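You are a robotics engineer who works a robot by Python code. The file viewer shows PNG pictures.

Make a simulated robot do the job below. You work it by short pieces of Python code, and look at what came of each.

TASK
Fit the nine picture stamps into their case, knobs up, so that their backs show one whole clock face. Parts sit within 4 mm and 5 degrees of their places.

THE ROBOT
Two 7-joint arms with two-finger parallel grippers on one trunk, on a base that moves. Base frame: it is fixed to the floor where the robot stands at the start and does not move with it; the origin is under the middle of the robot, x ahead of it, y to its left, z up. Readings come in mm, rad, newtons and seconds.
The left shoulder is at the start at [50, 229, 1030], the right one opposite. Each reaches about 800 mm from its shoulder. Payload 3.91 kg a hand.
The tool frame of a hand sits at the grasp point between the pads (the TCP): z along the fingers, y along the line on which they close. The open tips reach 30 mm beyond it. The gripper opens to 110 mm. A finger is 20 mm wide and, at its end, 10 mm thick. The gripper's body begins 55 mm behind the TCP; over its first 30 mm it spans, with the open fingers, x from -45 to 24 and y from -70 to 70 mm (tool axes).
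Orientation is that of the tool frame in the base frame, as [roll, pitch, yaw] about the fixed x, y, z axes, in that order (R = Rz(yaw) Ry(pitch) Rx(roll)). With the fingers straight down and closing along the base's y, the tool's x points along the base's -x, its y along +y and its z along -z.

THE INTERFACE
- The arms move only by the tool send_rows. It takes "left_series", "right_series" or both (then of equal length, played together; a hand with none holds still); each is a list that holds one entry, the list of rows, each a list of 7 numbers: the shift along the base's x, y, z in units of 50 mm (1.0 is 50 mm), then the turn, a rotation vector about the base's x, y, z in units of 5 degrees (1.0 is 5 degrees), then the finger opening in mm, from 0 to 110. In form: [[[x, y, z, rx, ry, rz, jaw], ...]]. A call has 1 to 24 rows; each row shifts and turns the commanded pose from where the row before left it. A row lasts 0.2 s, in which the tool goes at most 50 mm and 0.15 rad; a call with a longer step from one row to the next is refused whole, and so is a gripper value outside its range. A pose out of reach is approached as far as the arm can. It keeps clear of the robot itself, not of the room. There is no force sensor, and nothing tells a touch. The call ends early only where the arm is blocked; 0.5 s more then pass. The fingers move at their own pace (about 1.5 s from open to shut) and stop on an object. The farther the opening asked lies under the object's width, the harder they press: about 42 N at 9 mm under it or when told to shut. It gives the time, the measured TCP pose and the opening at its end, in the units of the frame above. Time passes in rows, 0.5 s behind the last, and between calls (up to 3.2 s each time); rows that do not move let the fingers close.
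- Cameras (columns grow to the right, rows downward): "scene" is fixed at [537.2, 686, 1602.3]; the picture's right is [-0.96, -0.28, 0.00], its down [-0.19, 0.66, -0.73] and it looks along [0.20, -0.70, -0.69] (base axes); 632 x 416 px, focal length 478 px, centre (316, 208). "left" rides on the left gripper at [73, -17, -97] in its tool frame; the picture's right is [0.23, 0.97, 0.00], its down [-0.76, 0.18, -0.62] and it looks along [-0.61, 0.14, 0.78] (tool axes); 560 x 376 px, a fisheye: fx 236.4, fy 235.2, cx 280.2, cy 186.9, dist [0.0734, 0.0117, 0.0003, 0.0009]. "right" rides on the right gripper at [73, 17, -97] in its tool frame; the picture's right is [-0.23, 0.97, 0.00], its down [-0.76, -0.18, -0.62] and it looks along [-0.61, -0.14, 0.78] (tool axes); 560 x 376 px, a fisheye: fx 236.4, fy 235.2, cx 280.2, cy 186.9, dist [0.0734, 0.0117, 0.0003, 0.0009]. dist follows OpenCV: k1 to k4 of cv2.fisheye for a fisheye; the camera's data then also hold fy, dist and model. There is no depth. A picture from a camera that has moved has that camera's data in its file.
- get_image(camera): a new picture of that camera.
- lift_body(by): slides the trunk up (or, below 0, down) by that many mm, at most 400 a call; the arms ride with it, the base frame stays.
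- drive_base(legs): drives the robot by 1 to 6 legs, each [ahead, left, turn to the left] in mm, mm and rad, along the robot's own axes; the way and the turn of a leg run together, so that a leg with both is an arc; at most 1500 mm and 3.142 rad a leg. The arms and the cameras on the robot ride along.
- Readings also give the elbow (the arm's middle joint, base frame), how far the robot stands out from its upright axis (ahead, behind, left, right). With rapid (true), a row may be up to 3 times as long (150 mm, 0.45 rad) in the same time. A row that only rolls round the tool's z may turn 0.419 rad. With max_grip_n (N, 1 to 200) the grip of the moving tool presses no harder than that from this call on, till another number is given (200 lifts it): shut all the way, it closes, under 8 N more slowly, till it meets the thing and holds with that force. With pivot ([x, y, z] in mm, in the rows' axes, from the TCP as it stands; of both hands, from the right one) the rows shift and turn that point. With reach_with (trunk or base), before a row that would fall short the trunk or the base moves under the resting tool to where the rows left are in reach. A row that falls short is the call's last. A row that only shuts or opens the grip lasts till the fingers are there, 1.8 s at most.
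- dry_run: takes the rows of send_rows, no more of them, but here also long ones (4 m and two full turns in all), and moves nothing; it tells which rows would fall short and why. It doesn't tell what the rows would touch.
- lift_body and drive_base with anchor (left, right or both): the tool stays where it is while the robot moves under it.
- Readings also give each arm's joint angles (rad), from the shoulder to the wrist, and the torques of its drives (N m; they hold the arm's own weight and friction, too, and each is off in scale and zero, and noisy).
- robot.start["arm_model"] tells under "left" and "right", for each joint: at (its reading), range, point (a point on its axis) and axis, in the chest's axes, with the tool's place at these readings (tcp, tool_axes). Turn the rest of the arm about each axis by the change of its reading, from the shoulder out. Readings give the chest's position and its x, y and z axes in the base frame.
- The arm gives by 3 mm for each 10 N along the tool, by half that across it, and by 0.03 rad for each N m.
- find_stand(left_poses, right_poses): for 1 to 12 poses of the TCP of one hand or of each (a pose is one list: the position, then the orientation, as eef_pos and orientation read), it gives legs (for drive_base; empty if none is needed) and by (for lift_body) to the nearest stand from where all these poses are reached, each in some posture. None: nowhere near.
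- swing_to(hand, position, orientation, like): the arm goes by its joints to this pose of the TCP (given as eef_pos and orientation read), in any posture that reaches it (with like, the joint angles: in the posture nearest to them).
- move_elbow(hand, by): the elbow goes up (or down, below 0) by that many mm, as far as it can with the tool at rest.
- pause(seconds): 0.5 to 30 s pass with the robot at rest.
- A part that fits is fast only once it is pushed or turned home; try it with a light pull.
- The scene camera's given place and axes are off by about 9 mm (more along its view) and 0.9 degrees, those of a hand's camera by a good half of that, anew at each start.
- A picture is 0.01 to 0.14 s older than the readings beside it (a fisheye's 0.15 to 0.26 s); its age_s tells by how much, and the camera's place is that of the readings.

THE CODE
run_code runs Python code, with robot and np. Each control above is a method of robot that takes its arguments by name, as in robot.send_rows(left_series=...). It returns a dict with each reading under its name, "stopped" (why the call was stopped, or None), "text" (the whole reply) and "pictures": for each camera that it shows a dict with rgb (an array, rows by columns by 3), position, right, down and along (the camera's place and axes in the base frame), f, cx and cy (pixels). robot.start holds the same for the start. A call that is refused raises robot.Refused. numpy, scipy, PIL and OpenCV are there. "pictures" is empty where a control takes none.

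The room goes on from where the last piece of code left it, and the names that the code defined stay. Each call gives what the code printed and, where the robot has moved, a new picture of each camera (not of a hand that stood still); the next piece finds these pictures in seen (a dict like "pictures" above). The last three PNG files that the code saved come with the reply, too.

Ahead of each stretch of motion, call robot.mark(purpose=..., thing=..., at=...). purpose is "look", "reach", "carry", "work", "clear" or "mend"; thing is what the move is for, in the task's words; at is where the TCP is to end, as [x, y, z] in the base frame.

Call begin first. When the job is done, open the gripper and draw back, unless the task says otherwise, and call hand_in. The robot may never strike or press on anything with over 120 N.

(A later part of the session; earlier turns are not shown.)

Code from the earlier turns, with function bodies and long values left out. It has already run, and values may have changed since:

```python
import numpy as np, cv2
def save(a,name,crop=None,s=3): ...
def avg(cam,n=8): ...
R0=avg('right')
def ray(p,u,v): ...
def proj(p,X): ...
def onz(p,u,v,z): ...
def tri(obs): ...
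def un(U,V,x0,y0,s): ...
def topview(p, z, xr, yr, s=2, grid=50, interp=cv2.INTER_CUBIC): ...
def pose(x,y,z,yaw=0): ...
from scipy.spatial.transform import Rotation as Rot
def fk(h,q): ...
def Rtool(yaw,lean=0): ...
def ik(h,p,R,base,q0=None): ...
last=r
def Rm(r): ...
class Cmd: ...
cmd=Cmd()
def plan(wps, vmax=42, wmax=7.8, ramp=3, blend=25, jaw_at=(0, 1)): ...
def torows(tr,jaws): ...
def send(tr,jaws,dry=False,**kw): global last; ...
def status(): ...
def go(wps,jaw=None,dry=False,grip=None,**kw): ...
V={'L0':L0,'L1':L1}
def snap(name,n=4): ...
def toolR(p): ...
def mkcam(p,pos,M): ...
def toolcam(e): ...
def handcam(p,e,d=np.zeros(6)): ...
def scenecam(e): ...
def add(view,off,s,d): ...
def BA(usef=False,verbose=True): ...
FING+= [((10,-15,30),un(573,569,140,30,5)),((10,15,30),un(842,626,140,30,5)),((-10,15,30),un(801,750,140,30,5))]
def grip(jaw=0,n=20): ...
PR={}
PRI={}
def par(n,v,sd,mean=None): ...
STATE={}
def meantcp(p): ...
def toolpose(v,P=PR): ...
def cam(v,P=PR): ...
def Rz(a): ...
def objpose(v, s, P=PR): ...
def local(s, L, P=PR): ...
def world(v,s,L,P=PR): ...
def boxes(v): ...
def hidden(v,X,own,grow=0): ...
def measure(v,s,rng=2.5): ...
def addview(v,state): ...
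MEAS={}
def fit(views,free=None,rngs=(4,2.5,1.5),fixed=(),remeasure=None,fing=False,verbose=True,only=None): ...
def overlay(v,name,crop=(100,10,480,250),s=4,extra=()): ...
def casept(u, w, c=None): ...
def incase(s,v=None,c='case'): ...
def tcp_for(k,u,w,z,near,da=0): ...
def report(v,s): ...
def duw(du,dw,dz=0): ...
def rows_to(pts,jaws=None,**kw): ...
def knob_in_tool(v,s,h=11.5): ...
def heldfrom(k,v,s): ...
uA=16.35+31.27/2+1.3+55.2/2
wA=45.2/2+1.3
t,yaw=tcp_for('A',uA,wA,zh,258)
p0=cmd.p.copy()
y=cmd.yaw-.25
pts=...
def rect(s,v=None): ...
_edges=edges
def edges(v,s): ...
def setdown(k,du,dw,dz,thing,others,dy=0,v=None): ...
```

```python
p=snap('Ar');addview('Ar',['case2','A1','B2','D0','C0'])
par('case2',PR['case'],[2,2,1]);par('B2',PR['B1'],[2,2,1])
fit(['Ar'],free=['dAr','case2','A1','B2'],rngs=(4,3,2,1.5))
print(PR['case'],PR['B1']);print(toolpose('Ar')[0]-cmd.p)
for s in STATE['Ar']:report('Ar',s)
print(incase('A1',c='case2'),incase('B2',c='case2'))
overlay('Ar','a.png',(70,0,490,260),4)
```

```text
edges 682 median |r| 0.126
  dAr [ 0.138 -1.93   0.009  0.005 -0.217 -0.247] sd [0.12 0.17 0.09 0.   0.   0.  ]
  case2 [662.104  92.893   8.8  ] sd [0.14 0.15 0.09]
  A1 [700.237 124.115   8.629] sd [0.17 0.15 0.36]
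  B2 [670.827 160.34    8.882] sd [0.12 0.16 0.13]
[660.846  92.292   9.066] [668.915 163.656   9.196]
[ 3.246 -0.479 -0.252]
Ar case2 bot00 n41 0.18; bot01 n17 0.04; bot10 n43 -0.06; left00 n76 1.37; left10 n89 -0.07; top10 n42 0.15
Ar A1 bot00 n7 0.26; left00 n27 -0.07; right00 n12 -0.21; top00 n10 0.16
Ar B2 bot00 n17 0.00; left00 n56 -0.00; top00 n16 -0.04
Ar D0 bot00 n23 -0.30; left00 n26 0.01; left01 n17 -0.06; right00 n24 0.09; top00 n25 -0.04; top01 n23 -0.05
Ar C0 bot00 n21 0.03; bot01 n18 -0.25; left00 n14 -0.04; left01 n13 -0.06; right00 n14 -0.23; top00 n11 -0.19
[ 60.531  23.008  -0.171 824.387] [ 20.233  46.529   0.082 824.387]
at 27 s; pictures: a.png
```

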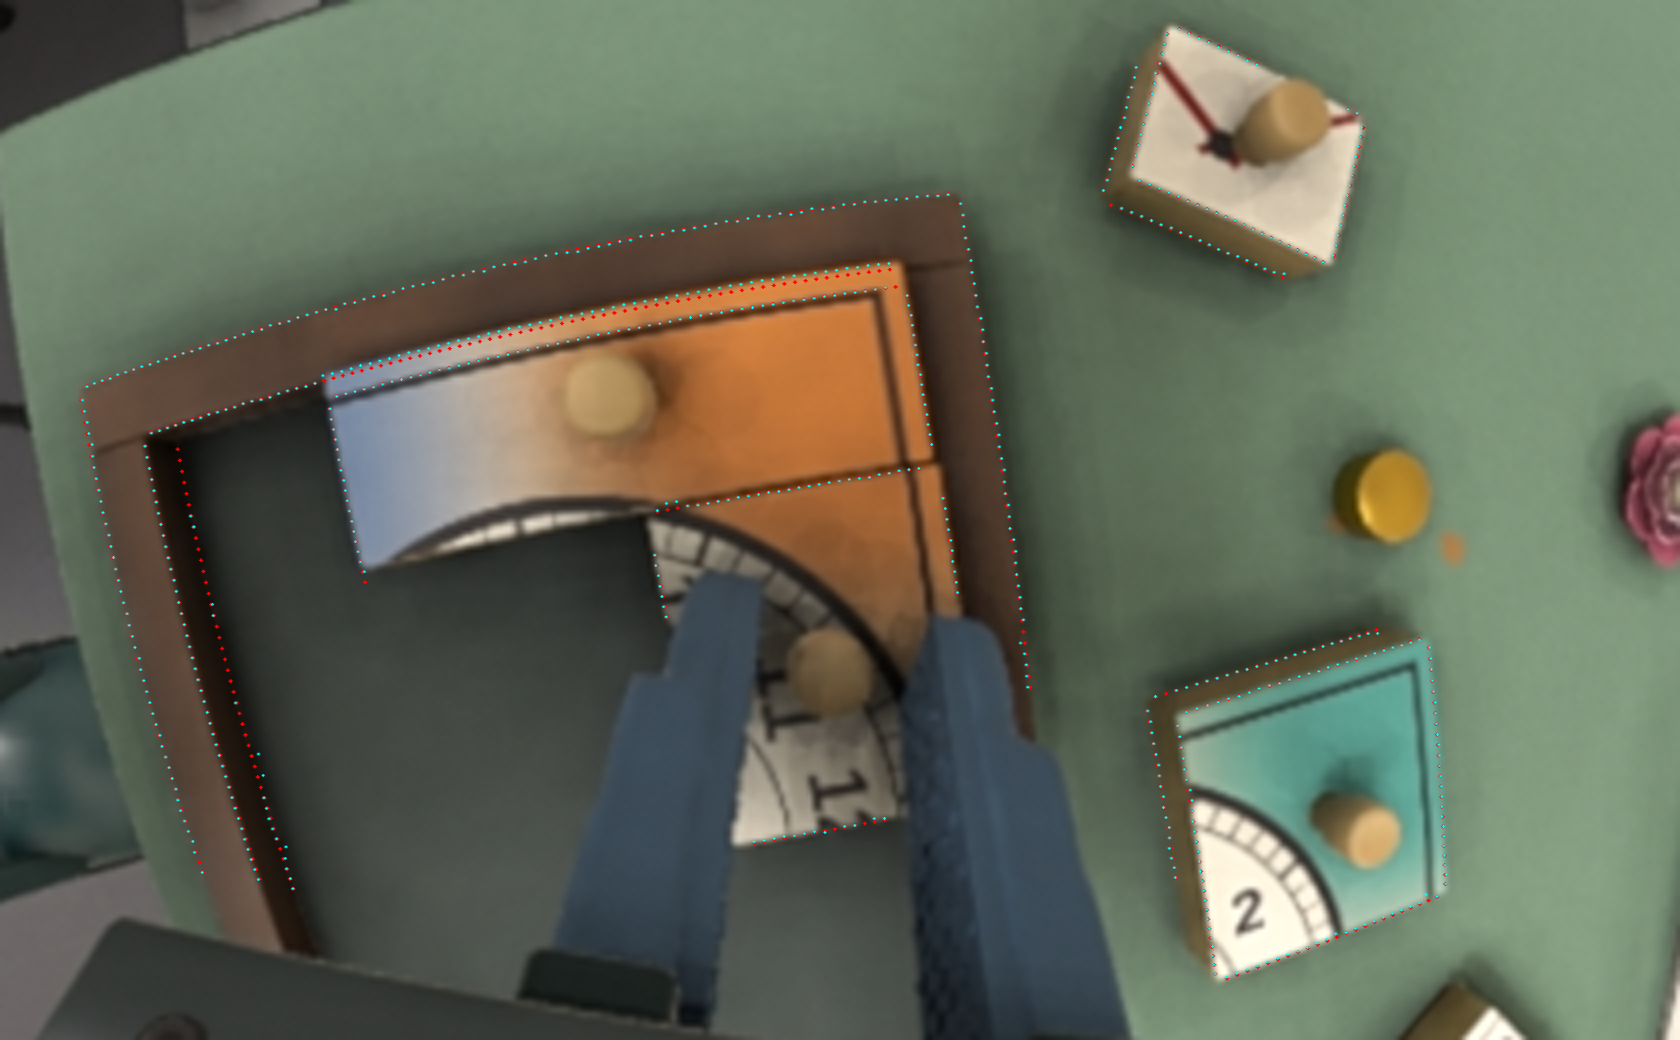

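```python
def caseof(v): return [s for s in STATE[v] if s.startswith('case')][0]
def objpose(v,s,P=PR):
    x=P[s]
    if s.startswith('case'): return np.array([x[0],x[1],P['Z'][2]]),Rz(x[2])
    if s[1]=='h':
        t,R=toolpose(v,P);F=R@Rtool(0,V[v]['cmd'][2]).T
        return t+F@x[:3],F@Rot.from_rotvec(np.radians([x[4],x[5],0])).as_matrix()@Rz(x[3])
    if s[1]=='0': return np.array([x[0],x[1],P['Z'][0]]),Rz(x[2])
    c=P[caseof(v)];W,Hh=P['scase']
    return np.array([c[0],c[1],P['zin'][0]])+Rz(c[2])@[Hh/2-x[1],W/2-x[0],0],Rz(c[2]+x[2])
import inspect
def fit(views,free=None,rngs=(4,2.5,1.5),fixed=(),remeasure=None,fing=False,verbose=True,only=None):
    if free is None:
        free=['E','Z','zin','scase']+['d'+v for v in views]+sorted({s for v in views for s in STATE[v]})+sorted({'s'+s[0] for v in views for s in STATE[v] if not s.startswith('case')})
    free=[f for f in free if f not in fixed];idx={};n=0
    for f in free: idx[f]=slice(n,n+len(PR[f]));n+=len(PR[f])
    for rng in rngs:
        for v in views:
            if remeasure is None or v in remeasure:
                for s in STATE[v]: MEAS[v,s]=measure(v,s,rng)
        items=[(v,s) for v in views for s in STATE[v] if MEAS.get((v,s)) is not None and len(MEAS[v,s][0]) and (only is None or s in only)]
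        for it in range(4):
            H=np.zeros((n,n));G=np.zeros(n);allr=[]
            def acc(fn,deps,wfn):
                r=fn(PR);cols=[];J=[]
                for f in dict.fromkeys(deps):
                    if f not in idx:continue
                    for j in range(len(PR[f])):
                        P=dict(PR);P[f]=PR[f].copy();P[f][j]+=1e-5;J.append((fn(P)-r)/1e-5);cols.append(idx[f].start+j)
                if cols:
                    J=np.array(J);w=wfn(r);H[np.ix_(cols,cols)]+=(J*w)@J.T;G[cols]+=(J*w)@r
                return r
            for v,s in items:
                L,uv,N,gm=MEAS[v,s];sg=np.where(L[:,3]>0,1.0,.6)
                deps=['E','Z','zin','d'+v,s,'scase','s'+s[0]]+([caseof(v)] if s[1]=='1' else [])
                allr.append(acc(lambda P:((proj(cam(v,P),world(v,s,L,P))-uv)*N).sum(1),deps,lambda r:np.minimum(gm/20,1)/sg**2/(1+(r/(.22*rng))**2)))
            if fing and 'E' in idx: acc(lambda P:np.ravel([proj(toolcam(P['E']),X)-uv for X,uv in FING]),['E'],lambda r:np.ones(len(r)))
            for f in free:
                m,sd=PRI[f];H[idx[f],idx[f]]+=np.diag(1/sd**2);G[idx[f]]+=(PR[f]-m)/sd**2
            dx=-np.linalg.solve(H,G)
            for f in free:PR[f]=PR[f]+dx[idx[f]]
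    sd=np.sqrt(np.diag(np.linalg.inv(H)));r=np.concatenate(allr)
    if verbose:
        print('edges',len(r),'median |r|',np.median(abs(r)).round(3),'share>1px',(abs(r)>1).mean().round(2))
        for f in free:
            if verbose is True or f in verbose: print(' ',f,PR[f] if f[0] not in'd' and f!='E' else np.r_[PR[f][:3],np.degrees(PR[f][3:])],'sd',sd[idx[f]].round(2))
def incase(s,v):
    c=PR[caseof(v)];t,R=objpose(v,s);W,Hh=PR['scase'];q=Rz(c[2]).T@(t-np.r_[c[:2],0]);a=(np.degrees(np.arctan2(R[1,0],R[0,0]))-c[2]+180)%360-180
    return np.array([W/2-q[1],Hh/2-q[0],a,t[2]])
CUR='case2'
def casept(u,w):
    c=PR[CUR];W,Hh=PR['scase'];return np.r_[c[:2],0]+Rz(c[2])@[Hh/2-w,W/2-u,0]
def duw(du,dw,dz=0): return Rz(PR[CUR][2])@[-dw,-du,dz]
OFF=np.array([1.2,-1.,.3])   # mean of true minus commanded
def tcp_for(k,u,w,z,near,da=0):
    h=PR[k+'h'];yaw=PR[CUR][2]+da-h[3];yaw=near+(yaw-near+180)%360-180
    p=casept(u,w)-Rz(yaw)@[h[0],h[1],0];p[2]=z-h[2];return p-OFF,yaw
par('B1',[16.35,46.25,.13],[2,2,2]);par('A1',[60.5,23,-.1],[2,2,2]);STATE['Ar']=['case2','A1','B1','D0','C0']
fit(['Ar'],free=['dAr','case2'],rngs=(3,2),verbose=False)
ALL=['L1','B1','B2','B3','B4','B5','B6','B7','A1','A2','A3','A4','Ar']
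STATE['L1']=['case','A0','B0','C0','D0']
fit(ALL,fing=True,rngs=(1.5,1.5),verbose=['E','Z','zin','scase','case','case2','A1','B1','sA','sB','sC','sD','D0','C0'])
print(rect('A1','Ar'),'|',rect('B1','Ar'))
for v in ALL[1:]:print(v,toolpose(v)[0]-V[v]['cmd'][0])
print('other table leg',onz(R0,121,25,0).round(),onz(R0,81,61,0).round())
E,ES,Z,PT,DV=BA(True)
SC=scenecam(ES);print('F',onz(SC,*un(1004,126,80,180,5),830.5),'I',onz(SC,*un(963,433,90,50,5),830.5),{k:PT['k'+k] for k in 'EGH'})
```

```text
edges 6578 median |r| 0.104 share>1px 0.01
  E [ 2.504  1.038  8.526 -0.08  -0.068  0.368] sd [0.25 0.19 0.43 0.   0.   0.  ]
  Z [814.54   14.117 816.61  806.259  11.566] sd [0.48 0.09 0.48 0.49 0.03]
  zin [824.007] sd [0.5]
  scase [171.512 131.637] sd [0.35 0.19]
  A1 [60.372 22.893  0.211] sd [0.21 0.25 0.69]
  B1 [16.414 46.599  0.2  ] sd [0.09 0.08 0.06]
  C0 [778.014 216.953  73.965] sd [0.21 0.24 0.16]
  D0 [799.359  92.177 104.858] sd [0.23 0.24 0.11]
  case [660.044  92.989   8.804] sd [0.25 0.29 0.08]
  case2 [661.263  93.398   8.557] sd [0.28 0.32 0.11]
  sA [55.342 45.422] sd [0.15 0.11]
  sB [31.406 91.409] sd [0.07 0.15]
  sC [41.392 31.488] sd [0.09 0.09]
  sD [57.168 57.502] sd [0.1  0.13]
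u 32.7..88.0  w 0.2..45.6  ang 0.21  z 824.0 | u 0.7..32.1  w 0.9..92.3  ang 0.20  z 824.0
B1 [ 0.472 -0.459  1.171]
B2 [ 2.07  -1.406 -0.44 ]
B3 [ 0.247 -1.113 -0.198]
B4 [ 0.914 -0.367 -0.091]
B5 [ 1.686 -0.67   1.56 ]
B6 [ 1.216 -1.065  2.321]
B7 [ 1.652 -1.132  0.481]
A1 [ 1.584  0.114 -1.232]
A2 [0.942 0.627 0.431]
A3 [ 0.704 -1.096  0.202]
A4 [ 1.021 -1.371  0.035]
Ar [ 3.282  0.177 -0.43 ]
other table leg [   -1. -1177.     0.] [   54. -1500.     0.]
cost 70.2568305152937 n 356 
e [3.006 1.188 9.347] [-0.012 -0.394  0.116] sd [0.575 0.424 0.723] [0.132 0.14  0.136] 
es [-9.545 -3.861 -0.449] [-0.355 -0.205  0.976] 
Z {'s': np.float64(815.6996206411491), 't': np.float64(798.2206707976719), 'c': np.float64(817.4502916694863), 'k': np.float64(830.7630516825463)} [1.046 1.208 1.118 1.06 ] 
d [[ 0.321 -0.066 -0.601 -0.001 -0.    -0.002]
 [-0.155  0.044  0.149  0.    -0.     0.001]
 [ 0.233  0.058  0.253  0.001 -0.001  0.   ]
 [-0.352 -0.009  0.076 -0.    -0.     0.   ]]
F [855.189 -96.205 830.5  ] I [ 948.904 -367.37   830.5  ] {'E': array([857.638,  -5.608, 830.762]), 'G': array([ 756.632, -115.09 ,  830.764]), 'H': array([667.87 , -86.194, 830.764])}
at 27 s; pictures: none, as the robot has not moved
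```

```python
R=Rtool(cmd.yaw,cmd.lean)
w=[(cmd.p-R[:,2]*55,cmd.yaw,25),((846,184,905),200,0)]
go(w,dry=True)
robot.mark(purpose="clear",thing="picture stamp with 10, 11, 12",at=[846,184,905])
go(w,26,blend=25)
pre=last
robot.mark(purpose="reach",thing="narrow picture stamp with 12, 1",at=[855,-96,905])
last=robot.drive_base(legs=[[9,-280,0]]);print(last['text'])
```

```text
12 rows every row is in reach
t 30.0 tcp [848.9, 184.2, 903.2] err [ 2.9  0.2 -1.8] rot err [0.066 0.085 0.111] open 25.5 
 q [1.936, 0.864, -1.88, 1.658, -1.34, 1.527, 1.105] elbow [617.2, 374.3, 1104.9] chest [361.4, -76.6, 1030.3]
time_s: 33.0
left_eef_pos: [855.8, -85.3, 904.0]
left_orientation: [-3.14, -0.001, 0.351]
left_opening: 25.5
left_joint angles: [1.937, 0.866, -1.88, 1.66, -1.342, 1.527, 1.107]
left_joint torques: [8.64, -1.42, 6.54, -2.08, -0.06, 0.0, -0.12]
left_elbow: [622.7, 106.0, 1101.6]
right_eef_pos: [679.0, -823.6, 1046.3]
right_orientation: [-3.141, 0.002, 3.136]
right_opening: 110.1
right_joint angles: [1.861, -0.161, 1.182, 1.784, 1.176, 1.915, 1.391]
right_joint torques: [10.21, -0.7, -5.73, -1.98, 0.09, 0.0, 0.0]
right_elbow: [712.9, -544.4, 1127.0]
trunk travel left (down, up): [-251.0, 252.0]
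robot x, y, heading: [368.0, -347.2, -0.008]
stands out: [575.0, 295.0, 522.0, 546.0]
chest position: [368.7, -346.0, 1032.2]
chest axes: [[1.0, -0.0047, 0.0001], [0.0047, 1.0, -0.0005], [-0.0001, 0.0005, 1.0]]
at 33 s; pictures: scene, right, left
```

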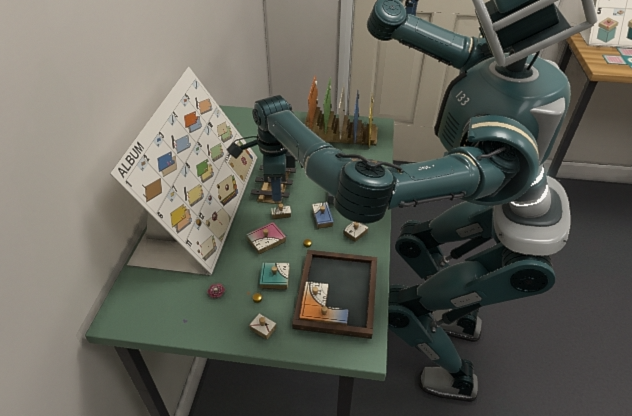

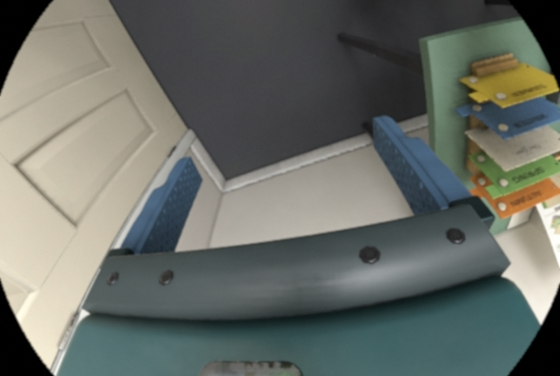

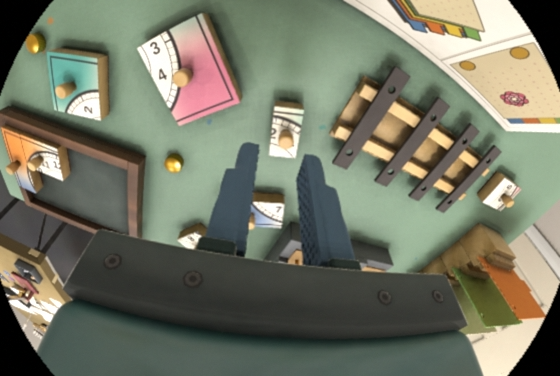

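```python
cmd.p=cmd.p+[6.8,-270,0.5]
status()
p=snap('F1');addview('F1',['case2','A1','B1','D0','E0','F0','I0'])
par('F0',[855.2,-96.2,26],[5,5,8]);par('I0',[948.9,-367.4,101],[6,6,8]);par('E0',[857.6,-5,51],[5,5,5]);par('sE',[57.2,70.2],[1.5,1.5])
par('G0',[756.6,-115.1,28],[5,5,5]);par('H0',[667.9,-86.2,-117],[5,5,5])
fit(['F1'],free=['dF1'],rngs=(4,3,2),only=['case2','D0'],verbose=False)
fit(['F1'],free=['dF1','E0','F0','I0'],rngs=(4,3,2),verbose=False)
fit(['F1'],free=['dF1','E0','F0','I0','sE','sF','sI'],rngs=(3,2,1.5))
overlay('F1','a.png',(0,0,560,260),3);save(p['rgb'],'b.png',(220,70,380,190),8);save(p['rgb'],'c.png',(420,120,560,340),6)
```

```text
t 33.0 tcp [855.8, -85.3, 904.0] err [ 3.   0.7 -1.5] rot err [ 0.105 -0.023  0.111] open 25.5 
 q [1.937, 0.866, -1.88, 1.66, -1.342, 1.527, 1.107] elbow [622.7, 106.0, 1101.6] chest [368.7, -346.0, 1032.2]
edges 617 median |r| 0.126 share>1px 0.01
  dF1 [ 1.263 -1.853 -0.15   0.155  0.063 -0.06 ] sd [0.24 0.23 0.32 0.   0.   0.  ]
  E0 [856.695  -5.764  51.026] sd [0.14 0.17 0.14]
  F0 [852.573 -95.909  26.015] sd [0.67 1.32 0.52]
  I0 [ 945.993 -370.578  102.957] sd [1.51 1.26 1.11]
  sE [57.449 71.433] sd [0.14 0.17]
  sF [23.746 45.405] sd [2.87 0.28]
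  sI [40.442 53.199] sd [2.91 0.89]
at 33 s; pictures: a.png, b.png, c.png
```

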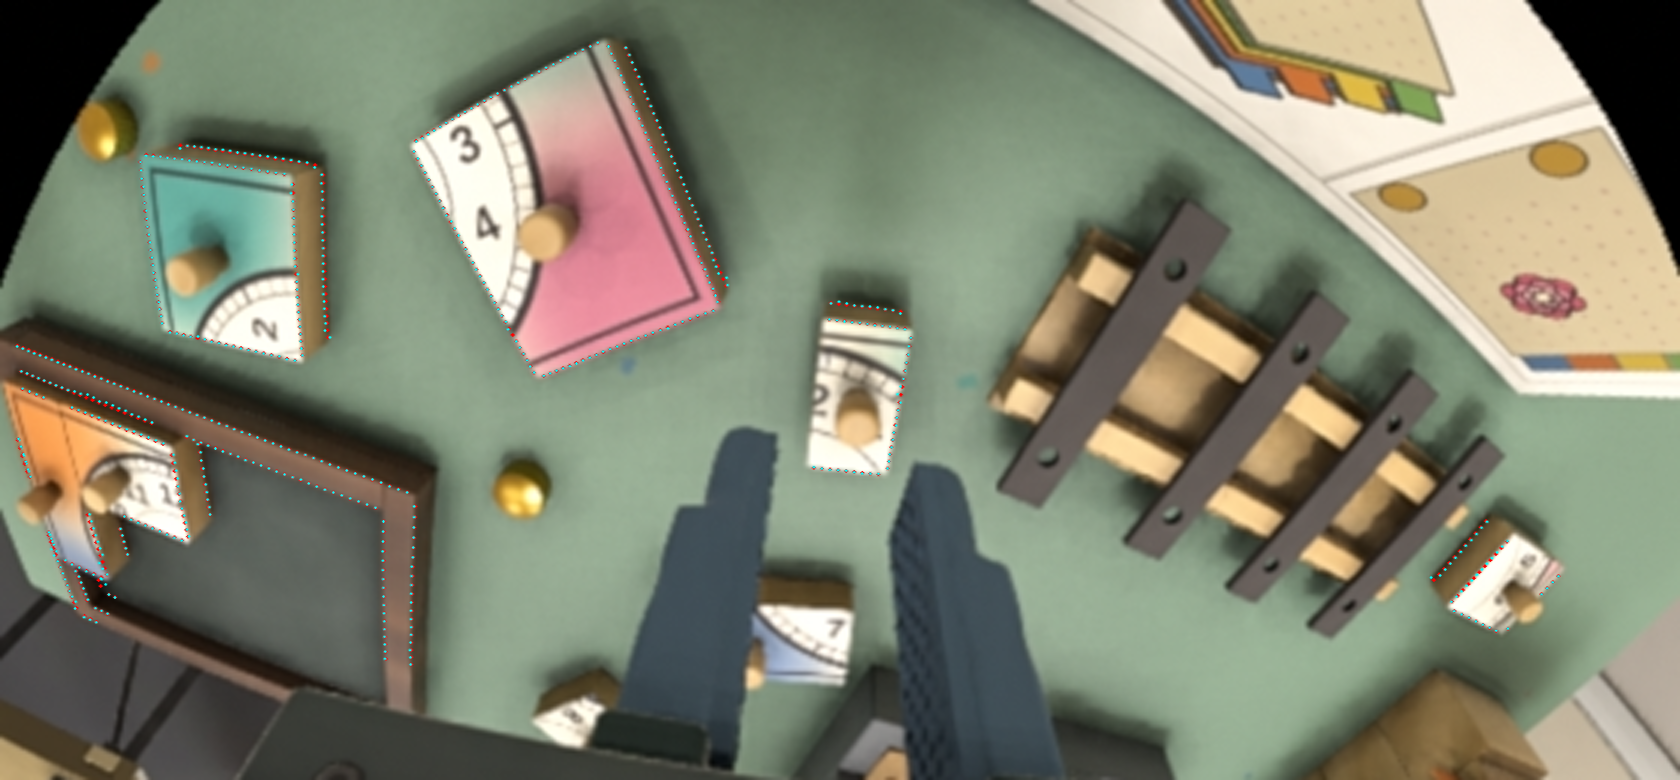

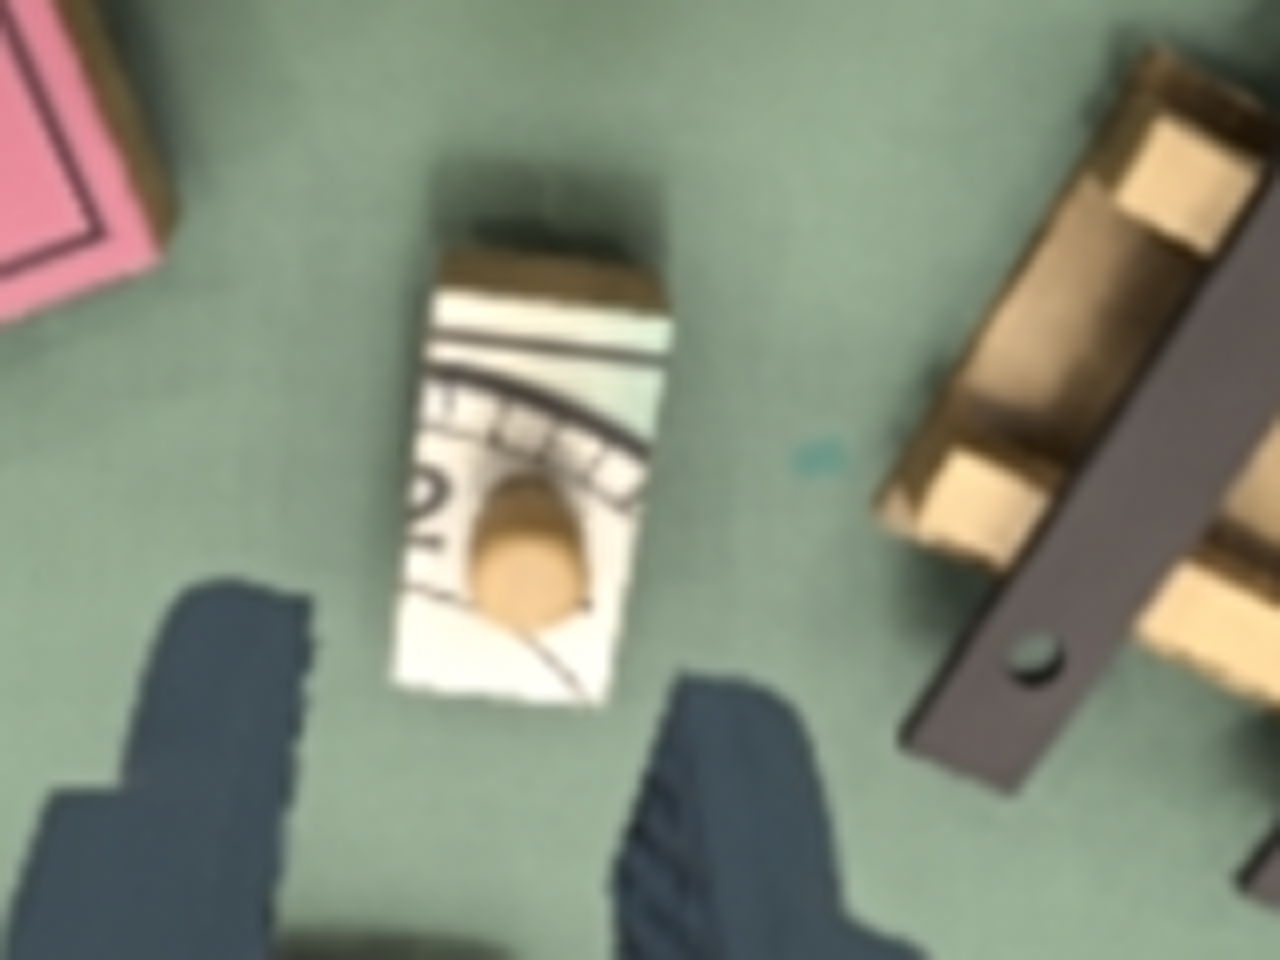

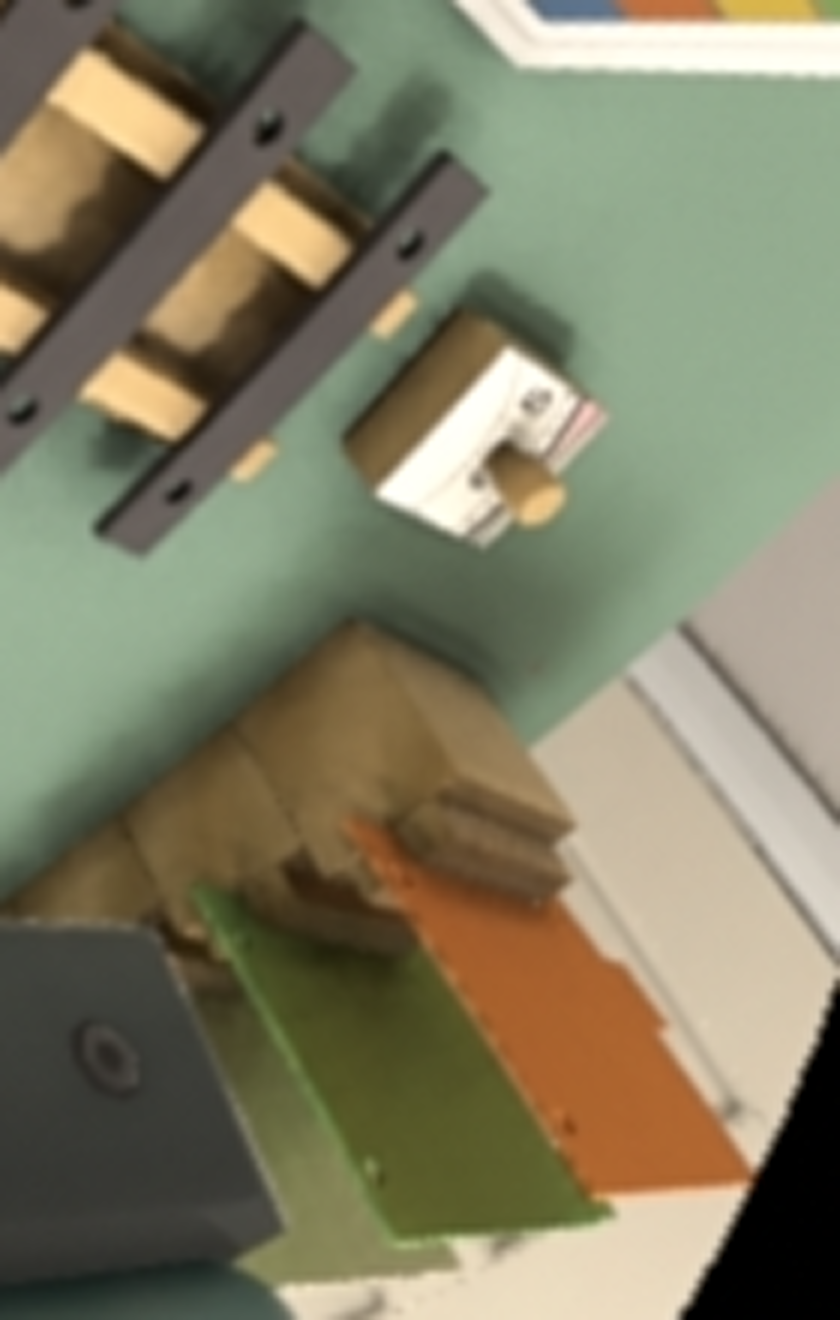

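```python
def _edges(v,s):
    out=[];c=cam(v)
    lv=[(0,0),(1,0),(0,1)] if s.startswith('case') else [(0,0),(0,1)]
    for wf,df in lv:
        for ax in(0,1):
            for sg in(1,-1):
                def mk(t):
                    L=np.zeros((len(t),4));L[:,ax]=sg;L[:,1-ax]=t;L[:,2]=wf;L[:,3]=df;return L
                uv=proj(c,world(v,s,mk(np.array([-1,1.]))));n=int(np.linalg.norm(uv[1]-uv[0])/(2.5 if s.startswith('case') else 2))
                if n<4:continue
                t=np.linspace(-1,1,n+1)[1:-1];L=mk(t);X=world(v,s,L);uv=proj(c,X)
                T=proj(c,world(v,s,mk(t+.01)))-uv;T/=np.linalg.norm(T,axis=1)[:,None];N=T[:,::-1]*[1,-1]
                Lo=L.copy();Lo[:,ax]*=1.01;N*=np.sign(((proj(c,world(v,s,Lo))-uv)*N).sum(1))[:,None]
                ok=(uv[:,0]>5)&(uv[:,0]<554)&(uv[:,1]>4)&(uv[:,1]<280)&(np.hypot(uv[:,0]-280,uv[:,1]-187)<288)&~hidden(v,X,s,.3)
                L2=L.copy();L2[:,3]=1-df;sep=np.abs(((proj(c,world(v,s,L2))-uv)*N).sum(1))
                tt,R=objpose(v,s);face=((c['position']-X)@R)[:,ax]*sg*(-1 if s.startswith('case') and not wf else 1)>0
                if df: ok&=face&(sep>4)
                elif s.startswith('case'): ok&=~face|(sep>3)
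                if ok.any():out.append((L[ok],uv[ok],N[ok],T[ok]))
    return [np.concatenate(a) for a in zip(*out)] if out else None
fit(['F1'],free=['F0','sF'],rngs=(3,2,1.5));report('F1','F0')
c=cam('F1');print('strip corner',onz(c,*un(998,490,0,0,3),835),'knob',onz(c,*un(528,583,220,70,8),829.7))
def pick(k,v,thing,others,hz=34.5,via=True):
    t0,_=toolpose(v);o,_=objpose(v,k+'0');t=cmd.p+(o+[0,0,hz]-t0);print('true-cmd',t0-cmd.p,'move',t-cmd.p)
    robot.mark(purpose="reach",thing=thing,at=list(t))
    w=[(t,cmd.yaw,0)]
    if via and cmd.p[2]-t[2]>30:w=[(t+[0,0,20],cmd.yaw,0)]+w
    tr=plan(w,vmax=22,blend=10);tr=np.vstack([tr,tr[-1]])
    send(tr,[cmd.jaw]*(len(tr)-1)+[0],max_grip_n=20)
    n=k+'g';snap(n);addview(n,others+[k+'h'])
    fit([n],free=['d'+n],only=others,rngs=(5,3,2),verbose=False)
    heldfrom(k,n,k+'0');PR[k+'h'][1]=0;print('before',PR[k+'h'])
    fit([n],free=[k+'h'],rngs=(6,4,3,2,1.5));report(n,k+'h');overlay(n,'a.png',(70,0,490,260),4)
pick('F','F1',"narrow picture stamp with 12, 1",['case2','E0','D0'])
```

```text
edges 768 median |r| 0.126 share>1px 0.01
  F0 [852.663 -96.092  26.089] sd [0.11 0.09 0.34]
  sF [23.391 45.41 ] sd [0.16 0.24]
F1 F0 bot00 n12 -0.02; left00 n23 -0.01; right00 n23 0.02; top00 n13 -0.06; top01 n12 0.34
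strip corner [ 859.766 -136.304  835.   ] knob [852.241 -96.515 829.7  ]
true-cmd [ 4.881 -1.58  -1.567] move [ -5.018  -8.512 -54.893]
t 35.8 tcp [850.2, -94.6, 848.7] err [ 2.418 -0.088 -1.907] rot err [ 0.105 -0.023  0.111] open 10.8 
 q [1.84, 0.866, -1.911, 1.709, -1.417, 1.419, 1.155] elbow [632.4, 102.4, 1082.4] chest [368.3, -346.0, 1030.5]
Traceback (most recent call last):
  File "code36", line 15, in _edges
    ok=(uv[:,0]>5)&(uv[:,0]<554)&(uv[:,1]>4)&(uv[:,1]<280)&(np.hypot(uv[:,0]-280,uv[:,1]-187)<288)&~hidden(v,X,s,.3)
                                                                                                    ~~~~~~^^^^^^^^^^
  File "code17", line 53, in hidden
    for s,t,R,lo,hi,soft in boxes(v):
                            ~~~~~^^^
  File "code17", line 39, in boxes
    t,R=objpose(v,s)
        ~~~~~~~^^^^^
  File "code33", line 4, in objpose
    x=P[s]
      ~^^^
KeyError: 'Fh'
at 36 s; pictures: scene, left
```

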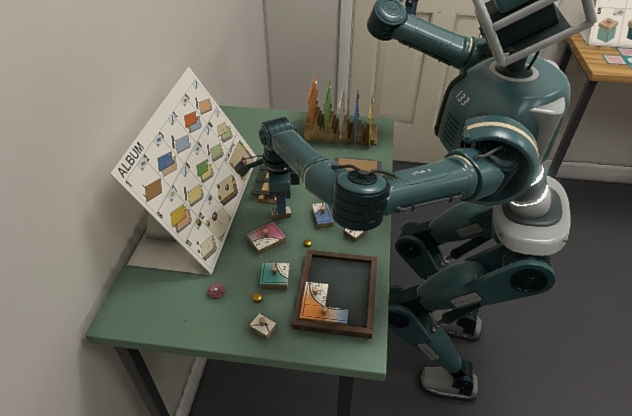

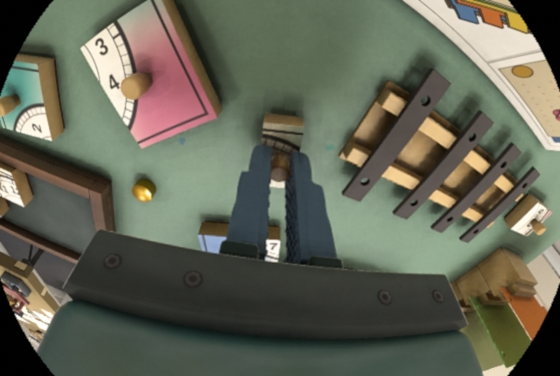

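```python
def heldfit(k,others):
    n=k+'g';addview(n,others+[k+'h']);heldfrom(k,n,k+'0')
    fit([n],free=['d'+n],only=others,rngs=(5,3,2,1.5),verbose=False)
    heldfrom(k,n,k+'0');print('before',PR[k+'h'],'true-cmd',toolpose(n)[0]-cmd.p);PR[k+'h'][1]=0;PRI[k+'h'][1][2]=.4;PRI[k+'h'][1][4:]=.5
    fit([n],free=[k+'h'],rngs=(4,3,2,1.5));report(n,k+'h');overlay(n,'a.png',(180,70,380,230),7)
def pick(k,v,thing,others,hz=34.5,via=True):
    t0,_=toolpose(v);o,_=objpose(v,k+'0');t=cmd.p+(o+[0,0,hz]-t0);print('true-cmd',t0-cmd.p,'move',t-cmd.p)
    robot.mark(purpose="reach",thing=thing,at=list(t))
    w=[(t,cmd.yaw,0)]
    if via and cmd.p[2]-t[2]>30:w=[(t+[0,0,20],cmd.yaw,0)]+w
    tr=plan(w,vmax=22,blend=10);tr=np.vstack([tr,tr[-1]])
    send(tr,[cmd.jaw]*(len(tr)-1)+[0],max_grip_n=20)
    snap(k+'g');heldfit(k,others)
heldfit('F',['case2','E0','D0'])
```

```text
before [  -0.444    0.708  -34.552 -173.989    0.       0.   ] true-cmd [ 4.206 -1.175 -1.514]
edges 510 median |r| 0.119 share>1px 0.01
  Fh [  -0.597   -0.139  -34.535 -173.537   -0.043   -0.118] sd [0.18 0.24 0.36 0.75 0.5  0.39]
Fg Fh bot00 n3 0.27; left00 n7 -0.35; right00 n7 -0.16; top00 n19 -0.03; top01 n17 0.18
at 36 s; pictures: a.png
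```

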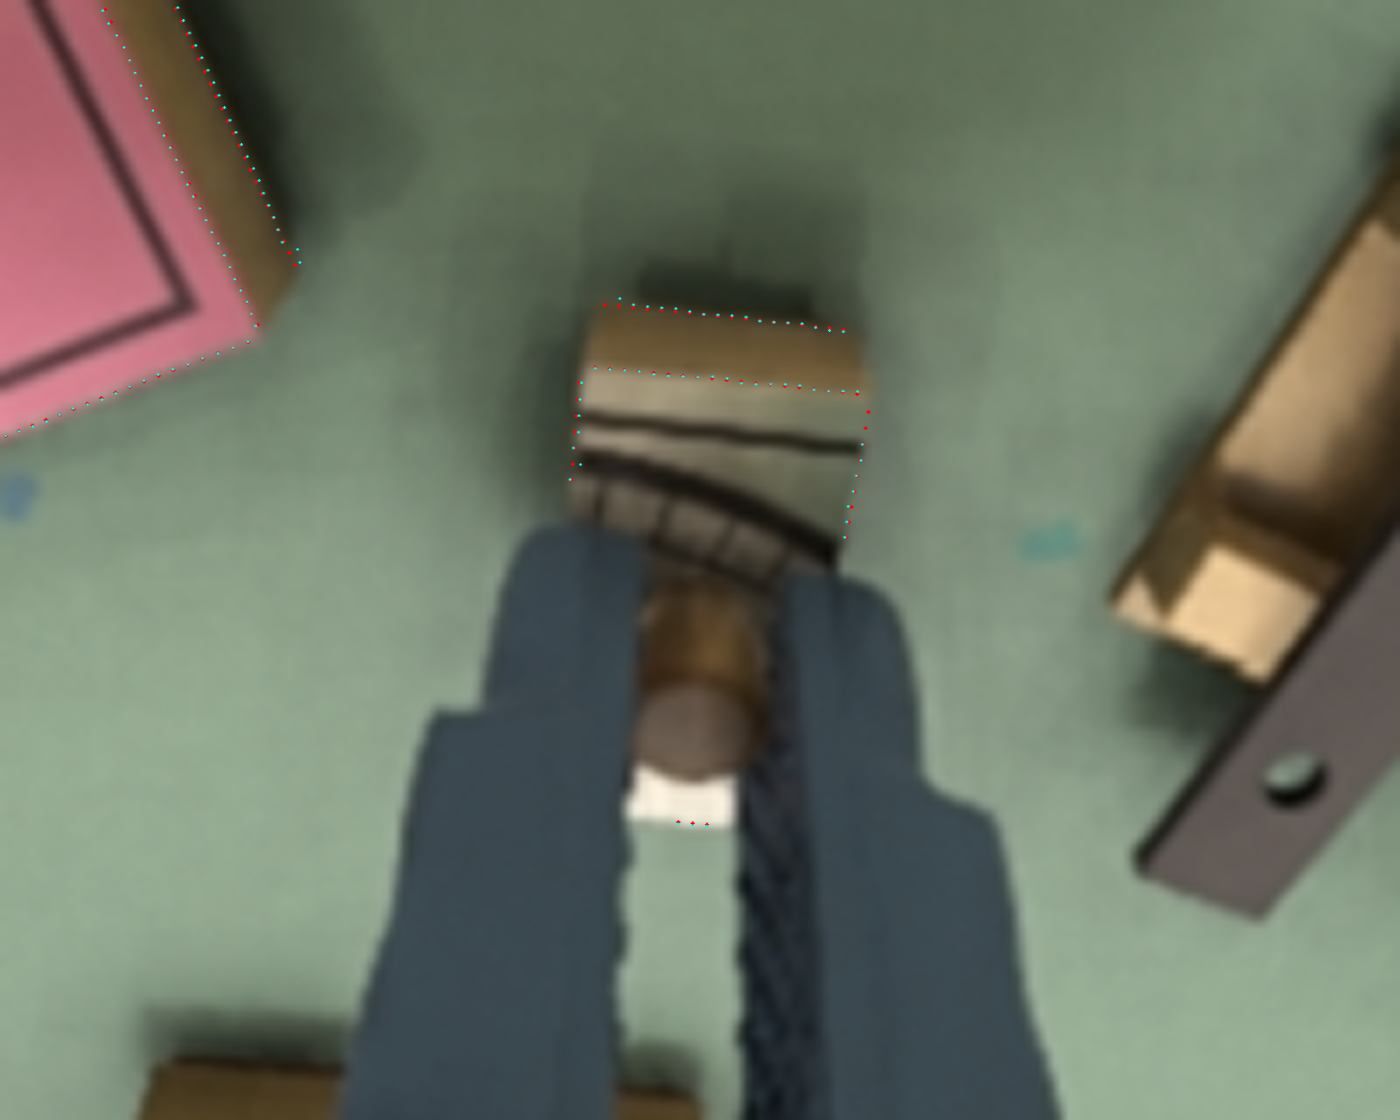

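```python
OFF=np.array([3.,-1.2,-1.])
def lo_hi(k):
    q=PR[k+'1'];w,h=PR['s'+k];return q[0]-w/2,q[0]+w/2,q[1]-h/2,q[1]+h/2
def heldview(k,n,others):
    snap(n);addview(n,[CUR,k+'h']+others)
    fit([n],free=['d'+n],rngs=(6,4,3),verbose=False,only=[CUR]+[o for o in others if o[1]=='0'])
    fit([n],free=['d'+n],rngs=(3,2,1.5),only=[CUR]+others);h0=PR[k+'h'].copy()
    print('true-cmd',toolpose(n)[0]-cmd.p,'\nheld',rect(k+'h',n));[report(n,s) for s in STATE[n] if MEAS[n,s] is not None and s[1]!='0']
    overlay(n,'a.png',(70,0,490,260),4)
def carry(k,u0,w0,near,thing,others,via=(),zc=905):
    w_,h_=PR['s'+k];t,yaw=tcp_for(k,u0+w_/2,w0+h_/2,844.5,near);print(t,yaw)
    w=[(np.r_[cmd.p[:2],zc],cmd.yaw,0)]+list(via)+[(np.r_[t[:2],zc],yaw,0),(t,yaw,0)]
    tr=plan(w,blend=25,vmax=38);rows=torows(tr,[0]*len(tr));txt=robot.dry_run(left_series=[rows[:24]])['text'];print(len(rows),txt)
    if 'every row' not in txt:return
    robot.mark(purpose="carry",thing=thing,at=list(t));send(tr,[0]*len(tr));heldview(k,k+'a',others)
carry('F',lo_hi('A')[1]+2,1.8,185,"narrow picture stamp with 12, 1",['A1','B1','D0','C0'])
```

```text
[700.903  84.78  880.035] 182.09376167292208
11 every row is in reach
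t 38.5 tcp [704.6, 84.1, 879.7] err [ 3.697 -0.68  -0.335] rot err [-0.023 -0.288  0.255] open 10.8 
 q [1.991, 1.621, -1.854, 2.056, -1.527, 1.698, 0.483] elbow [425.2, 189.9, 1029.1] chest [368.9, -346.4, 1033.4]
edges 716 median |r| 0.167 share>1px 0.02
  dFa [ 0.25  -0.241  0.45  -0.039  0.11  -0.021] sd [0.06 0.1  0.07 0.   0.   0.  ]
true-cmd [ 5.233 -1.622  0.123] 
held u 90.8..114.2  w -0.4..45.0  ang 0.23  z 845.6
Fa case2 bot00 n15 -0.26; bot01 n14 -0.01; bot10 n2 -0.55; left00 n12 -0.13; left01 n8 0.40; left10 n57 0.10; right00 n35 -0.20; right01 n37 0.25; right10 n42 0.24; top00 n64 0.12; top10 n105 -0.37
Fa Fh bot00 n3 0.28; right00 n8 0.43; top00 n19 0.08; top01 n18 0.43
Fa A1 bot00 n24 -0.28; right00 n4 1.25; top00 n39 0.22
Fa B1 bot00 n15 -0.14; left00 n39 -0.02; right00 n24 0.06; right01 n17 -0.10; top00 n18 -0.07
at 38 s; pictures: scene, left, a.png
```

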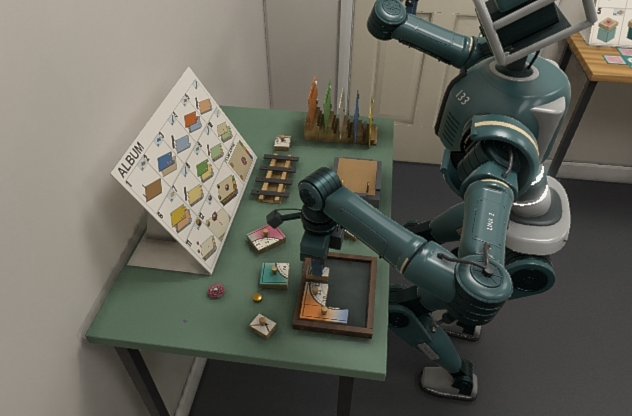

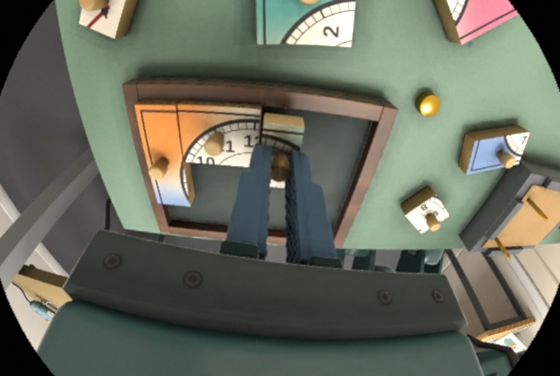

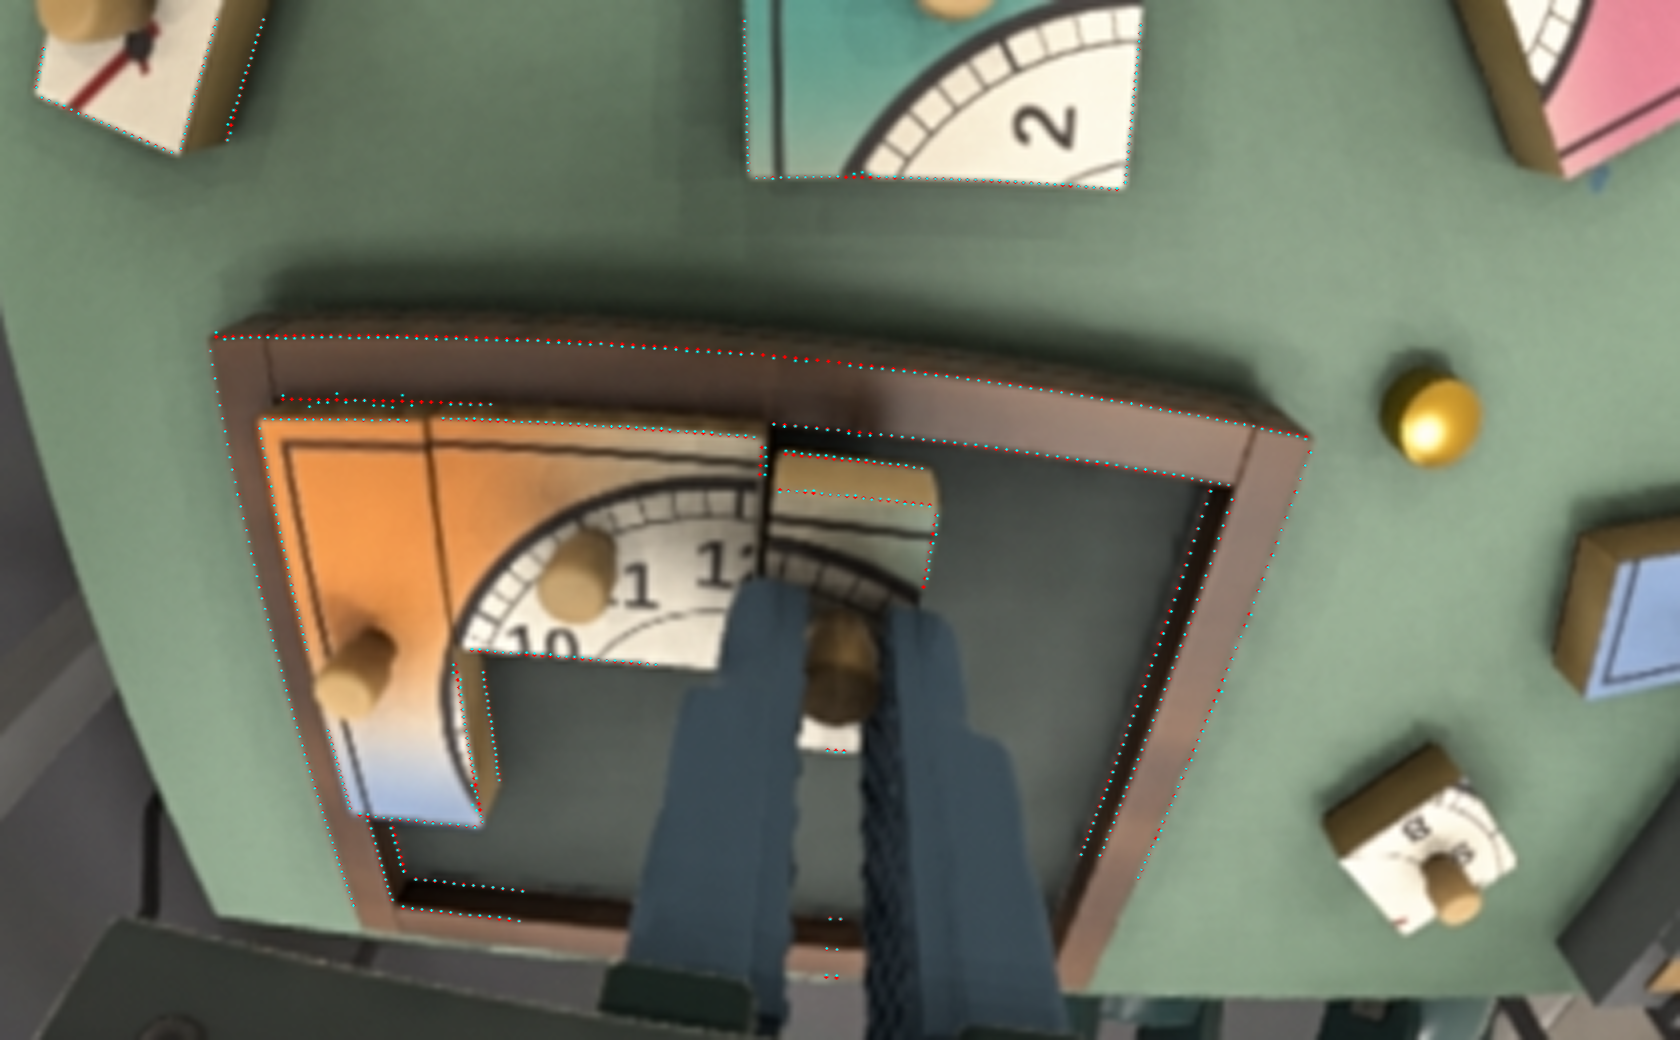

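```python
STATE['Fa']+=['G0','H0','E0'];par('sG',[70.3,37.1],[2,2]);par('sH',[38.3,44.5],[2,2])
fit(['Fa'],free=['G0','H0'],rngs=(5,4,3,2),verbose=False)
ALL+=['F1','Fg','Fa']
for v in ALL:
    pass
fit(ALL,fing=True,rngs=(2,1.5,1.5),verbose=['E','Z','zin','scase','case2','A1','B1','Fh','G0','H0']+['s'+k for k in 'ABCDEFGH'])
print(rect('Fh','Fa'),'|',rect('A1','Fa'),'|',rect('B1','Fa'))
for v in ALL[1:]:print(v,toolpose(v)[0]-V[v]['cmd'][0],PR['d'+v][:3],np.degrees(PR['d'+v][3:]))
[report('Fa',s) for s in STATE['Fa']];overlay('Fa','a.png',(100,60,560,260),3)
```

```text
edges 9959 median |r| 0.106 share>1px 0.01
  E [ 2.527  1.242  8.735 -0.048 -0.104  0.377] sd [0.2  0.16 0.36 0.   0.   0.  ]
  Z [814.623  14.089 816.684 806.373  11.536] sd [0.41 0.06 0.41 0.42 0.03]
  zin [823.89] sd [0.41]
  scase [171.094 131.338] sd [0.2  0.16]
  A1 [60.417 22.65   0.221] sd [0.16 0.08 0.19]
  B1 [16.419 46.471  0.202] sd [0.06 0.07 0.05]
  Fh [  -0.651   -0.005  -34.43  -173.848   -0.03     0.014] sd [0.25 0.25 0.36 0.61 0.49 0.35]
  G0 [ 753.939 -116.186   28.295] sd [0.35 0.46 0.31]
  H0 [ 664.892  -87.573 -117.782] sd [0.41 0.46 0.62]
  case2 [661.217  93.711   8.585] sd [0.22 0.23 0.07]
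  sA [55.344 45.399] sd [0.13 0.08]
  sB [31.463 91.354] sd [0.05 0.12]
  sC [41.325 31.432] sd [0.08 0.07]
  sD [57.104 57.342] sd [0.08 0.09]
  sE [57.306 71.334] sd [0.1  0.13]
  sF [23.329 45.538] sd [0.13 0.21]
  sG [69.736 37.248] sd [0.37 0.25]
  sH [37.447 45.906] sd [0.3  0.51]
u 90.9..114.2  w -0.6..44.9  ang -0.12  z 845.5 | u 32.7..88.1  w -0.1..45.3  ang 0.22  z 823.9 | u 0.7..32.2  w 0.8..92.1  ang 0.20  z 823.9
B1 [ 0.242 -0.508  1.281] [ 0.154 -0.16  -0.775] [-0.01  -0.053 -0.056]
B2 [ 1.878 -1.424 -0.277] [0.085 0.789 0.317] [ 0.067 -0.126  0.076]
B3 [ 0.046 -1.126 -0.017] [ 0.474 -0.864 -0.37 ] [ 0.092 -0.092 -0.014]
B4 [ 1.024 -0.251 -0.133] [0.303 0.778 0.076] [-0.014  0.149  0.016]
B5 [ 1.81  -0.551  1.547] [ 0.789 -0.254  1.348] [-0.016  0.05   0.098]
B6 [ 1.344 -0.939  2.316] [-0.215  0.13   0.025] [-0.071  0.051  0.076]
B7 [ 1.798 -1.086  0.496] [ 0.534  0.069 -0.173] [0.041 0.053 0.105]
A1 [ 1.244  0.199 -1.047] [-1.347  0.53   0.478] [0.017 0.045 0.032]
A2 [0.942 0.627 0.431] [-0.  0.  0.] [0. 0. 0.]
A3 [ 0.584 -0.963  0.103] [-0.427  0.857 -0.067] [0.108 0.064 0.045]
A4 [ 0.911 -1.265 -0.026] [-0.431  0.003 -0.366] [ 0.03  -0.031 -0.07 ]
Ar [ 3.11   0.321 -0.377] [ 0.002 -1.13  -0.117] [-0.001 -0.079 -0.21 ]
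F1 [ 4.484 -0.97  -1.526] [ 0.866 -1.243 -0.109] [ 0.102  0.038 -0.069]
Fg [ 3.789 -0.601 -1.475] [ 0.052  0.314 -0.3  ] [ 0.06  -0.008 -0.053]
Fa [ 5.109 -1.396 -0.086] [ 0.127 -0.016  0.241] [ 0.029  0.098 -0.037]
Fa case2 bot00 n14 -0.34; bot01 n14 -0.09; bot10 n2 0.17; left00 n12 -0.12; left01 n8 0.43; left10 n57 0.09; right00 n35 -0.18; right01 n37 0.24; right10 n43 0.22; top00 n59 0.31; top10 n105 -0.15
Fa Fh bot00 n3 0.12; right00 n8 0.18; top00 n19 -0.04; top01 n18 0.32
Fa A1 bot00 n24 -0.15; right00 n5 1.05; top00 n39 0.03
Fa B1 bot00 n15 -0.15; left00 n39 -0.01; right00 n24 -0.05; right01 n18 -0.24; top00 n18 -0.05
Fa D0 bot00 n21 -0.04; left00 n45 -0.03; top00 n20 -0.03
Fa C0 bot00 n18 0.00; bot01 n17 -0.11; left00 n18 0.00; top00 n6 -0.18
Fa G0 bot00 n17 -0.00; left00 n16 0.06; left01 n16 -0.20; right00 n16 -0.00; top00 n27 -0.04; top01 n26 0.15
Fa H0 bot00 n17 0.09; bot01 n17 -0.25; left00 n11 0.01; right00 n11 0.01; top00 n8 0.02
Fa E0 bot00 n28 0.03; left00 n22 -0.01; left01 n21 -0.09
at 38 s; pictures: a.png
```

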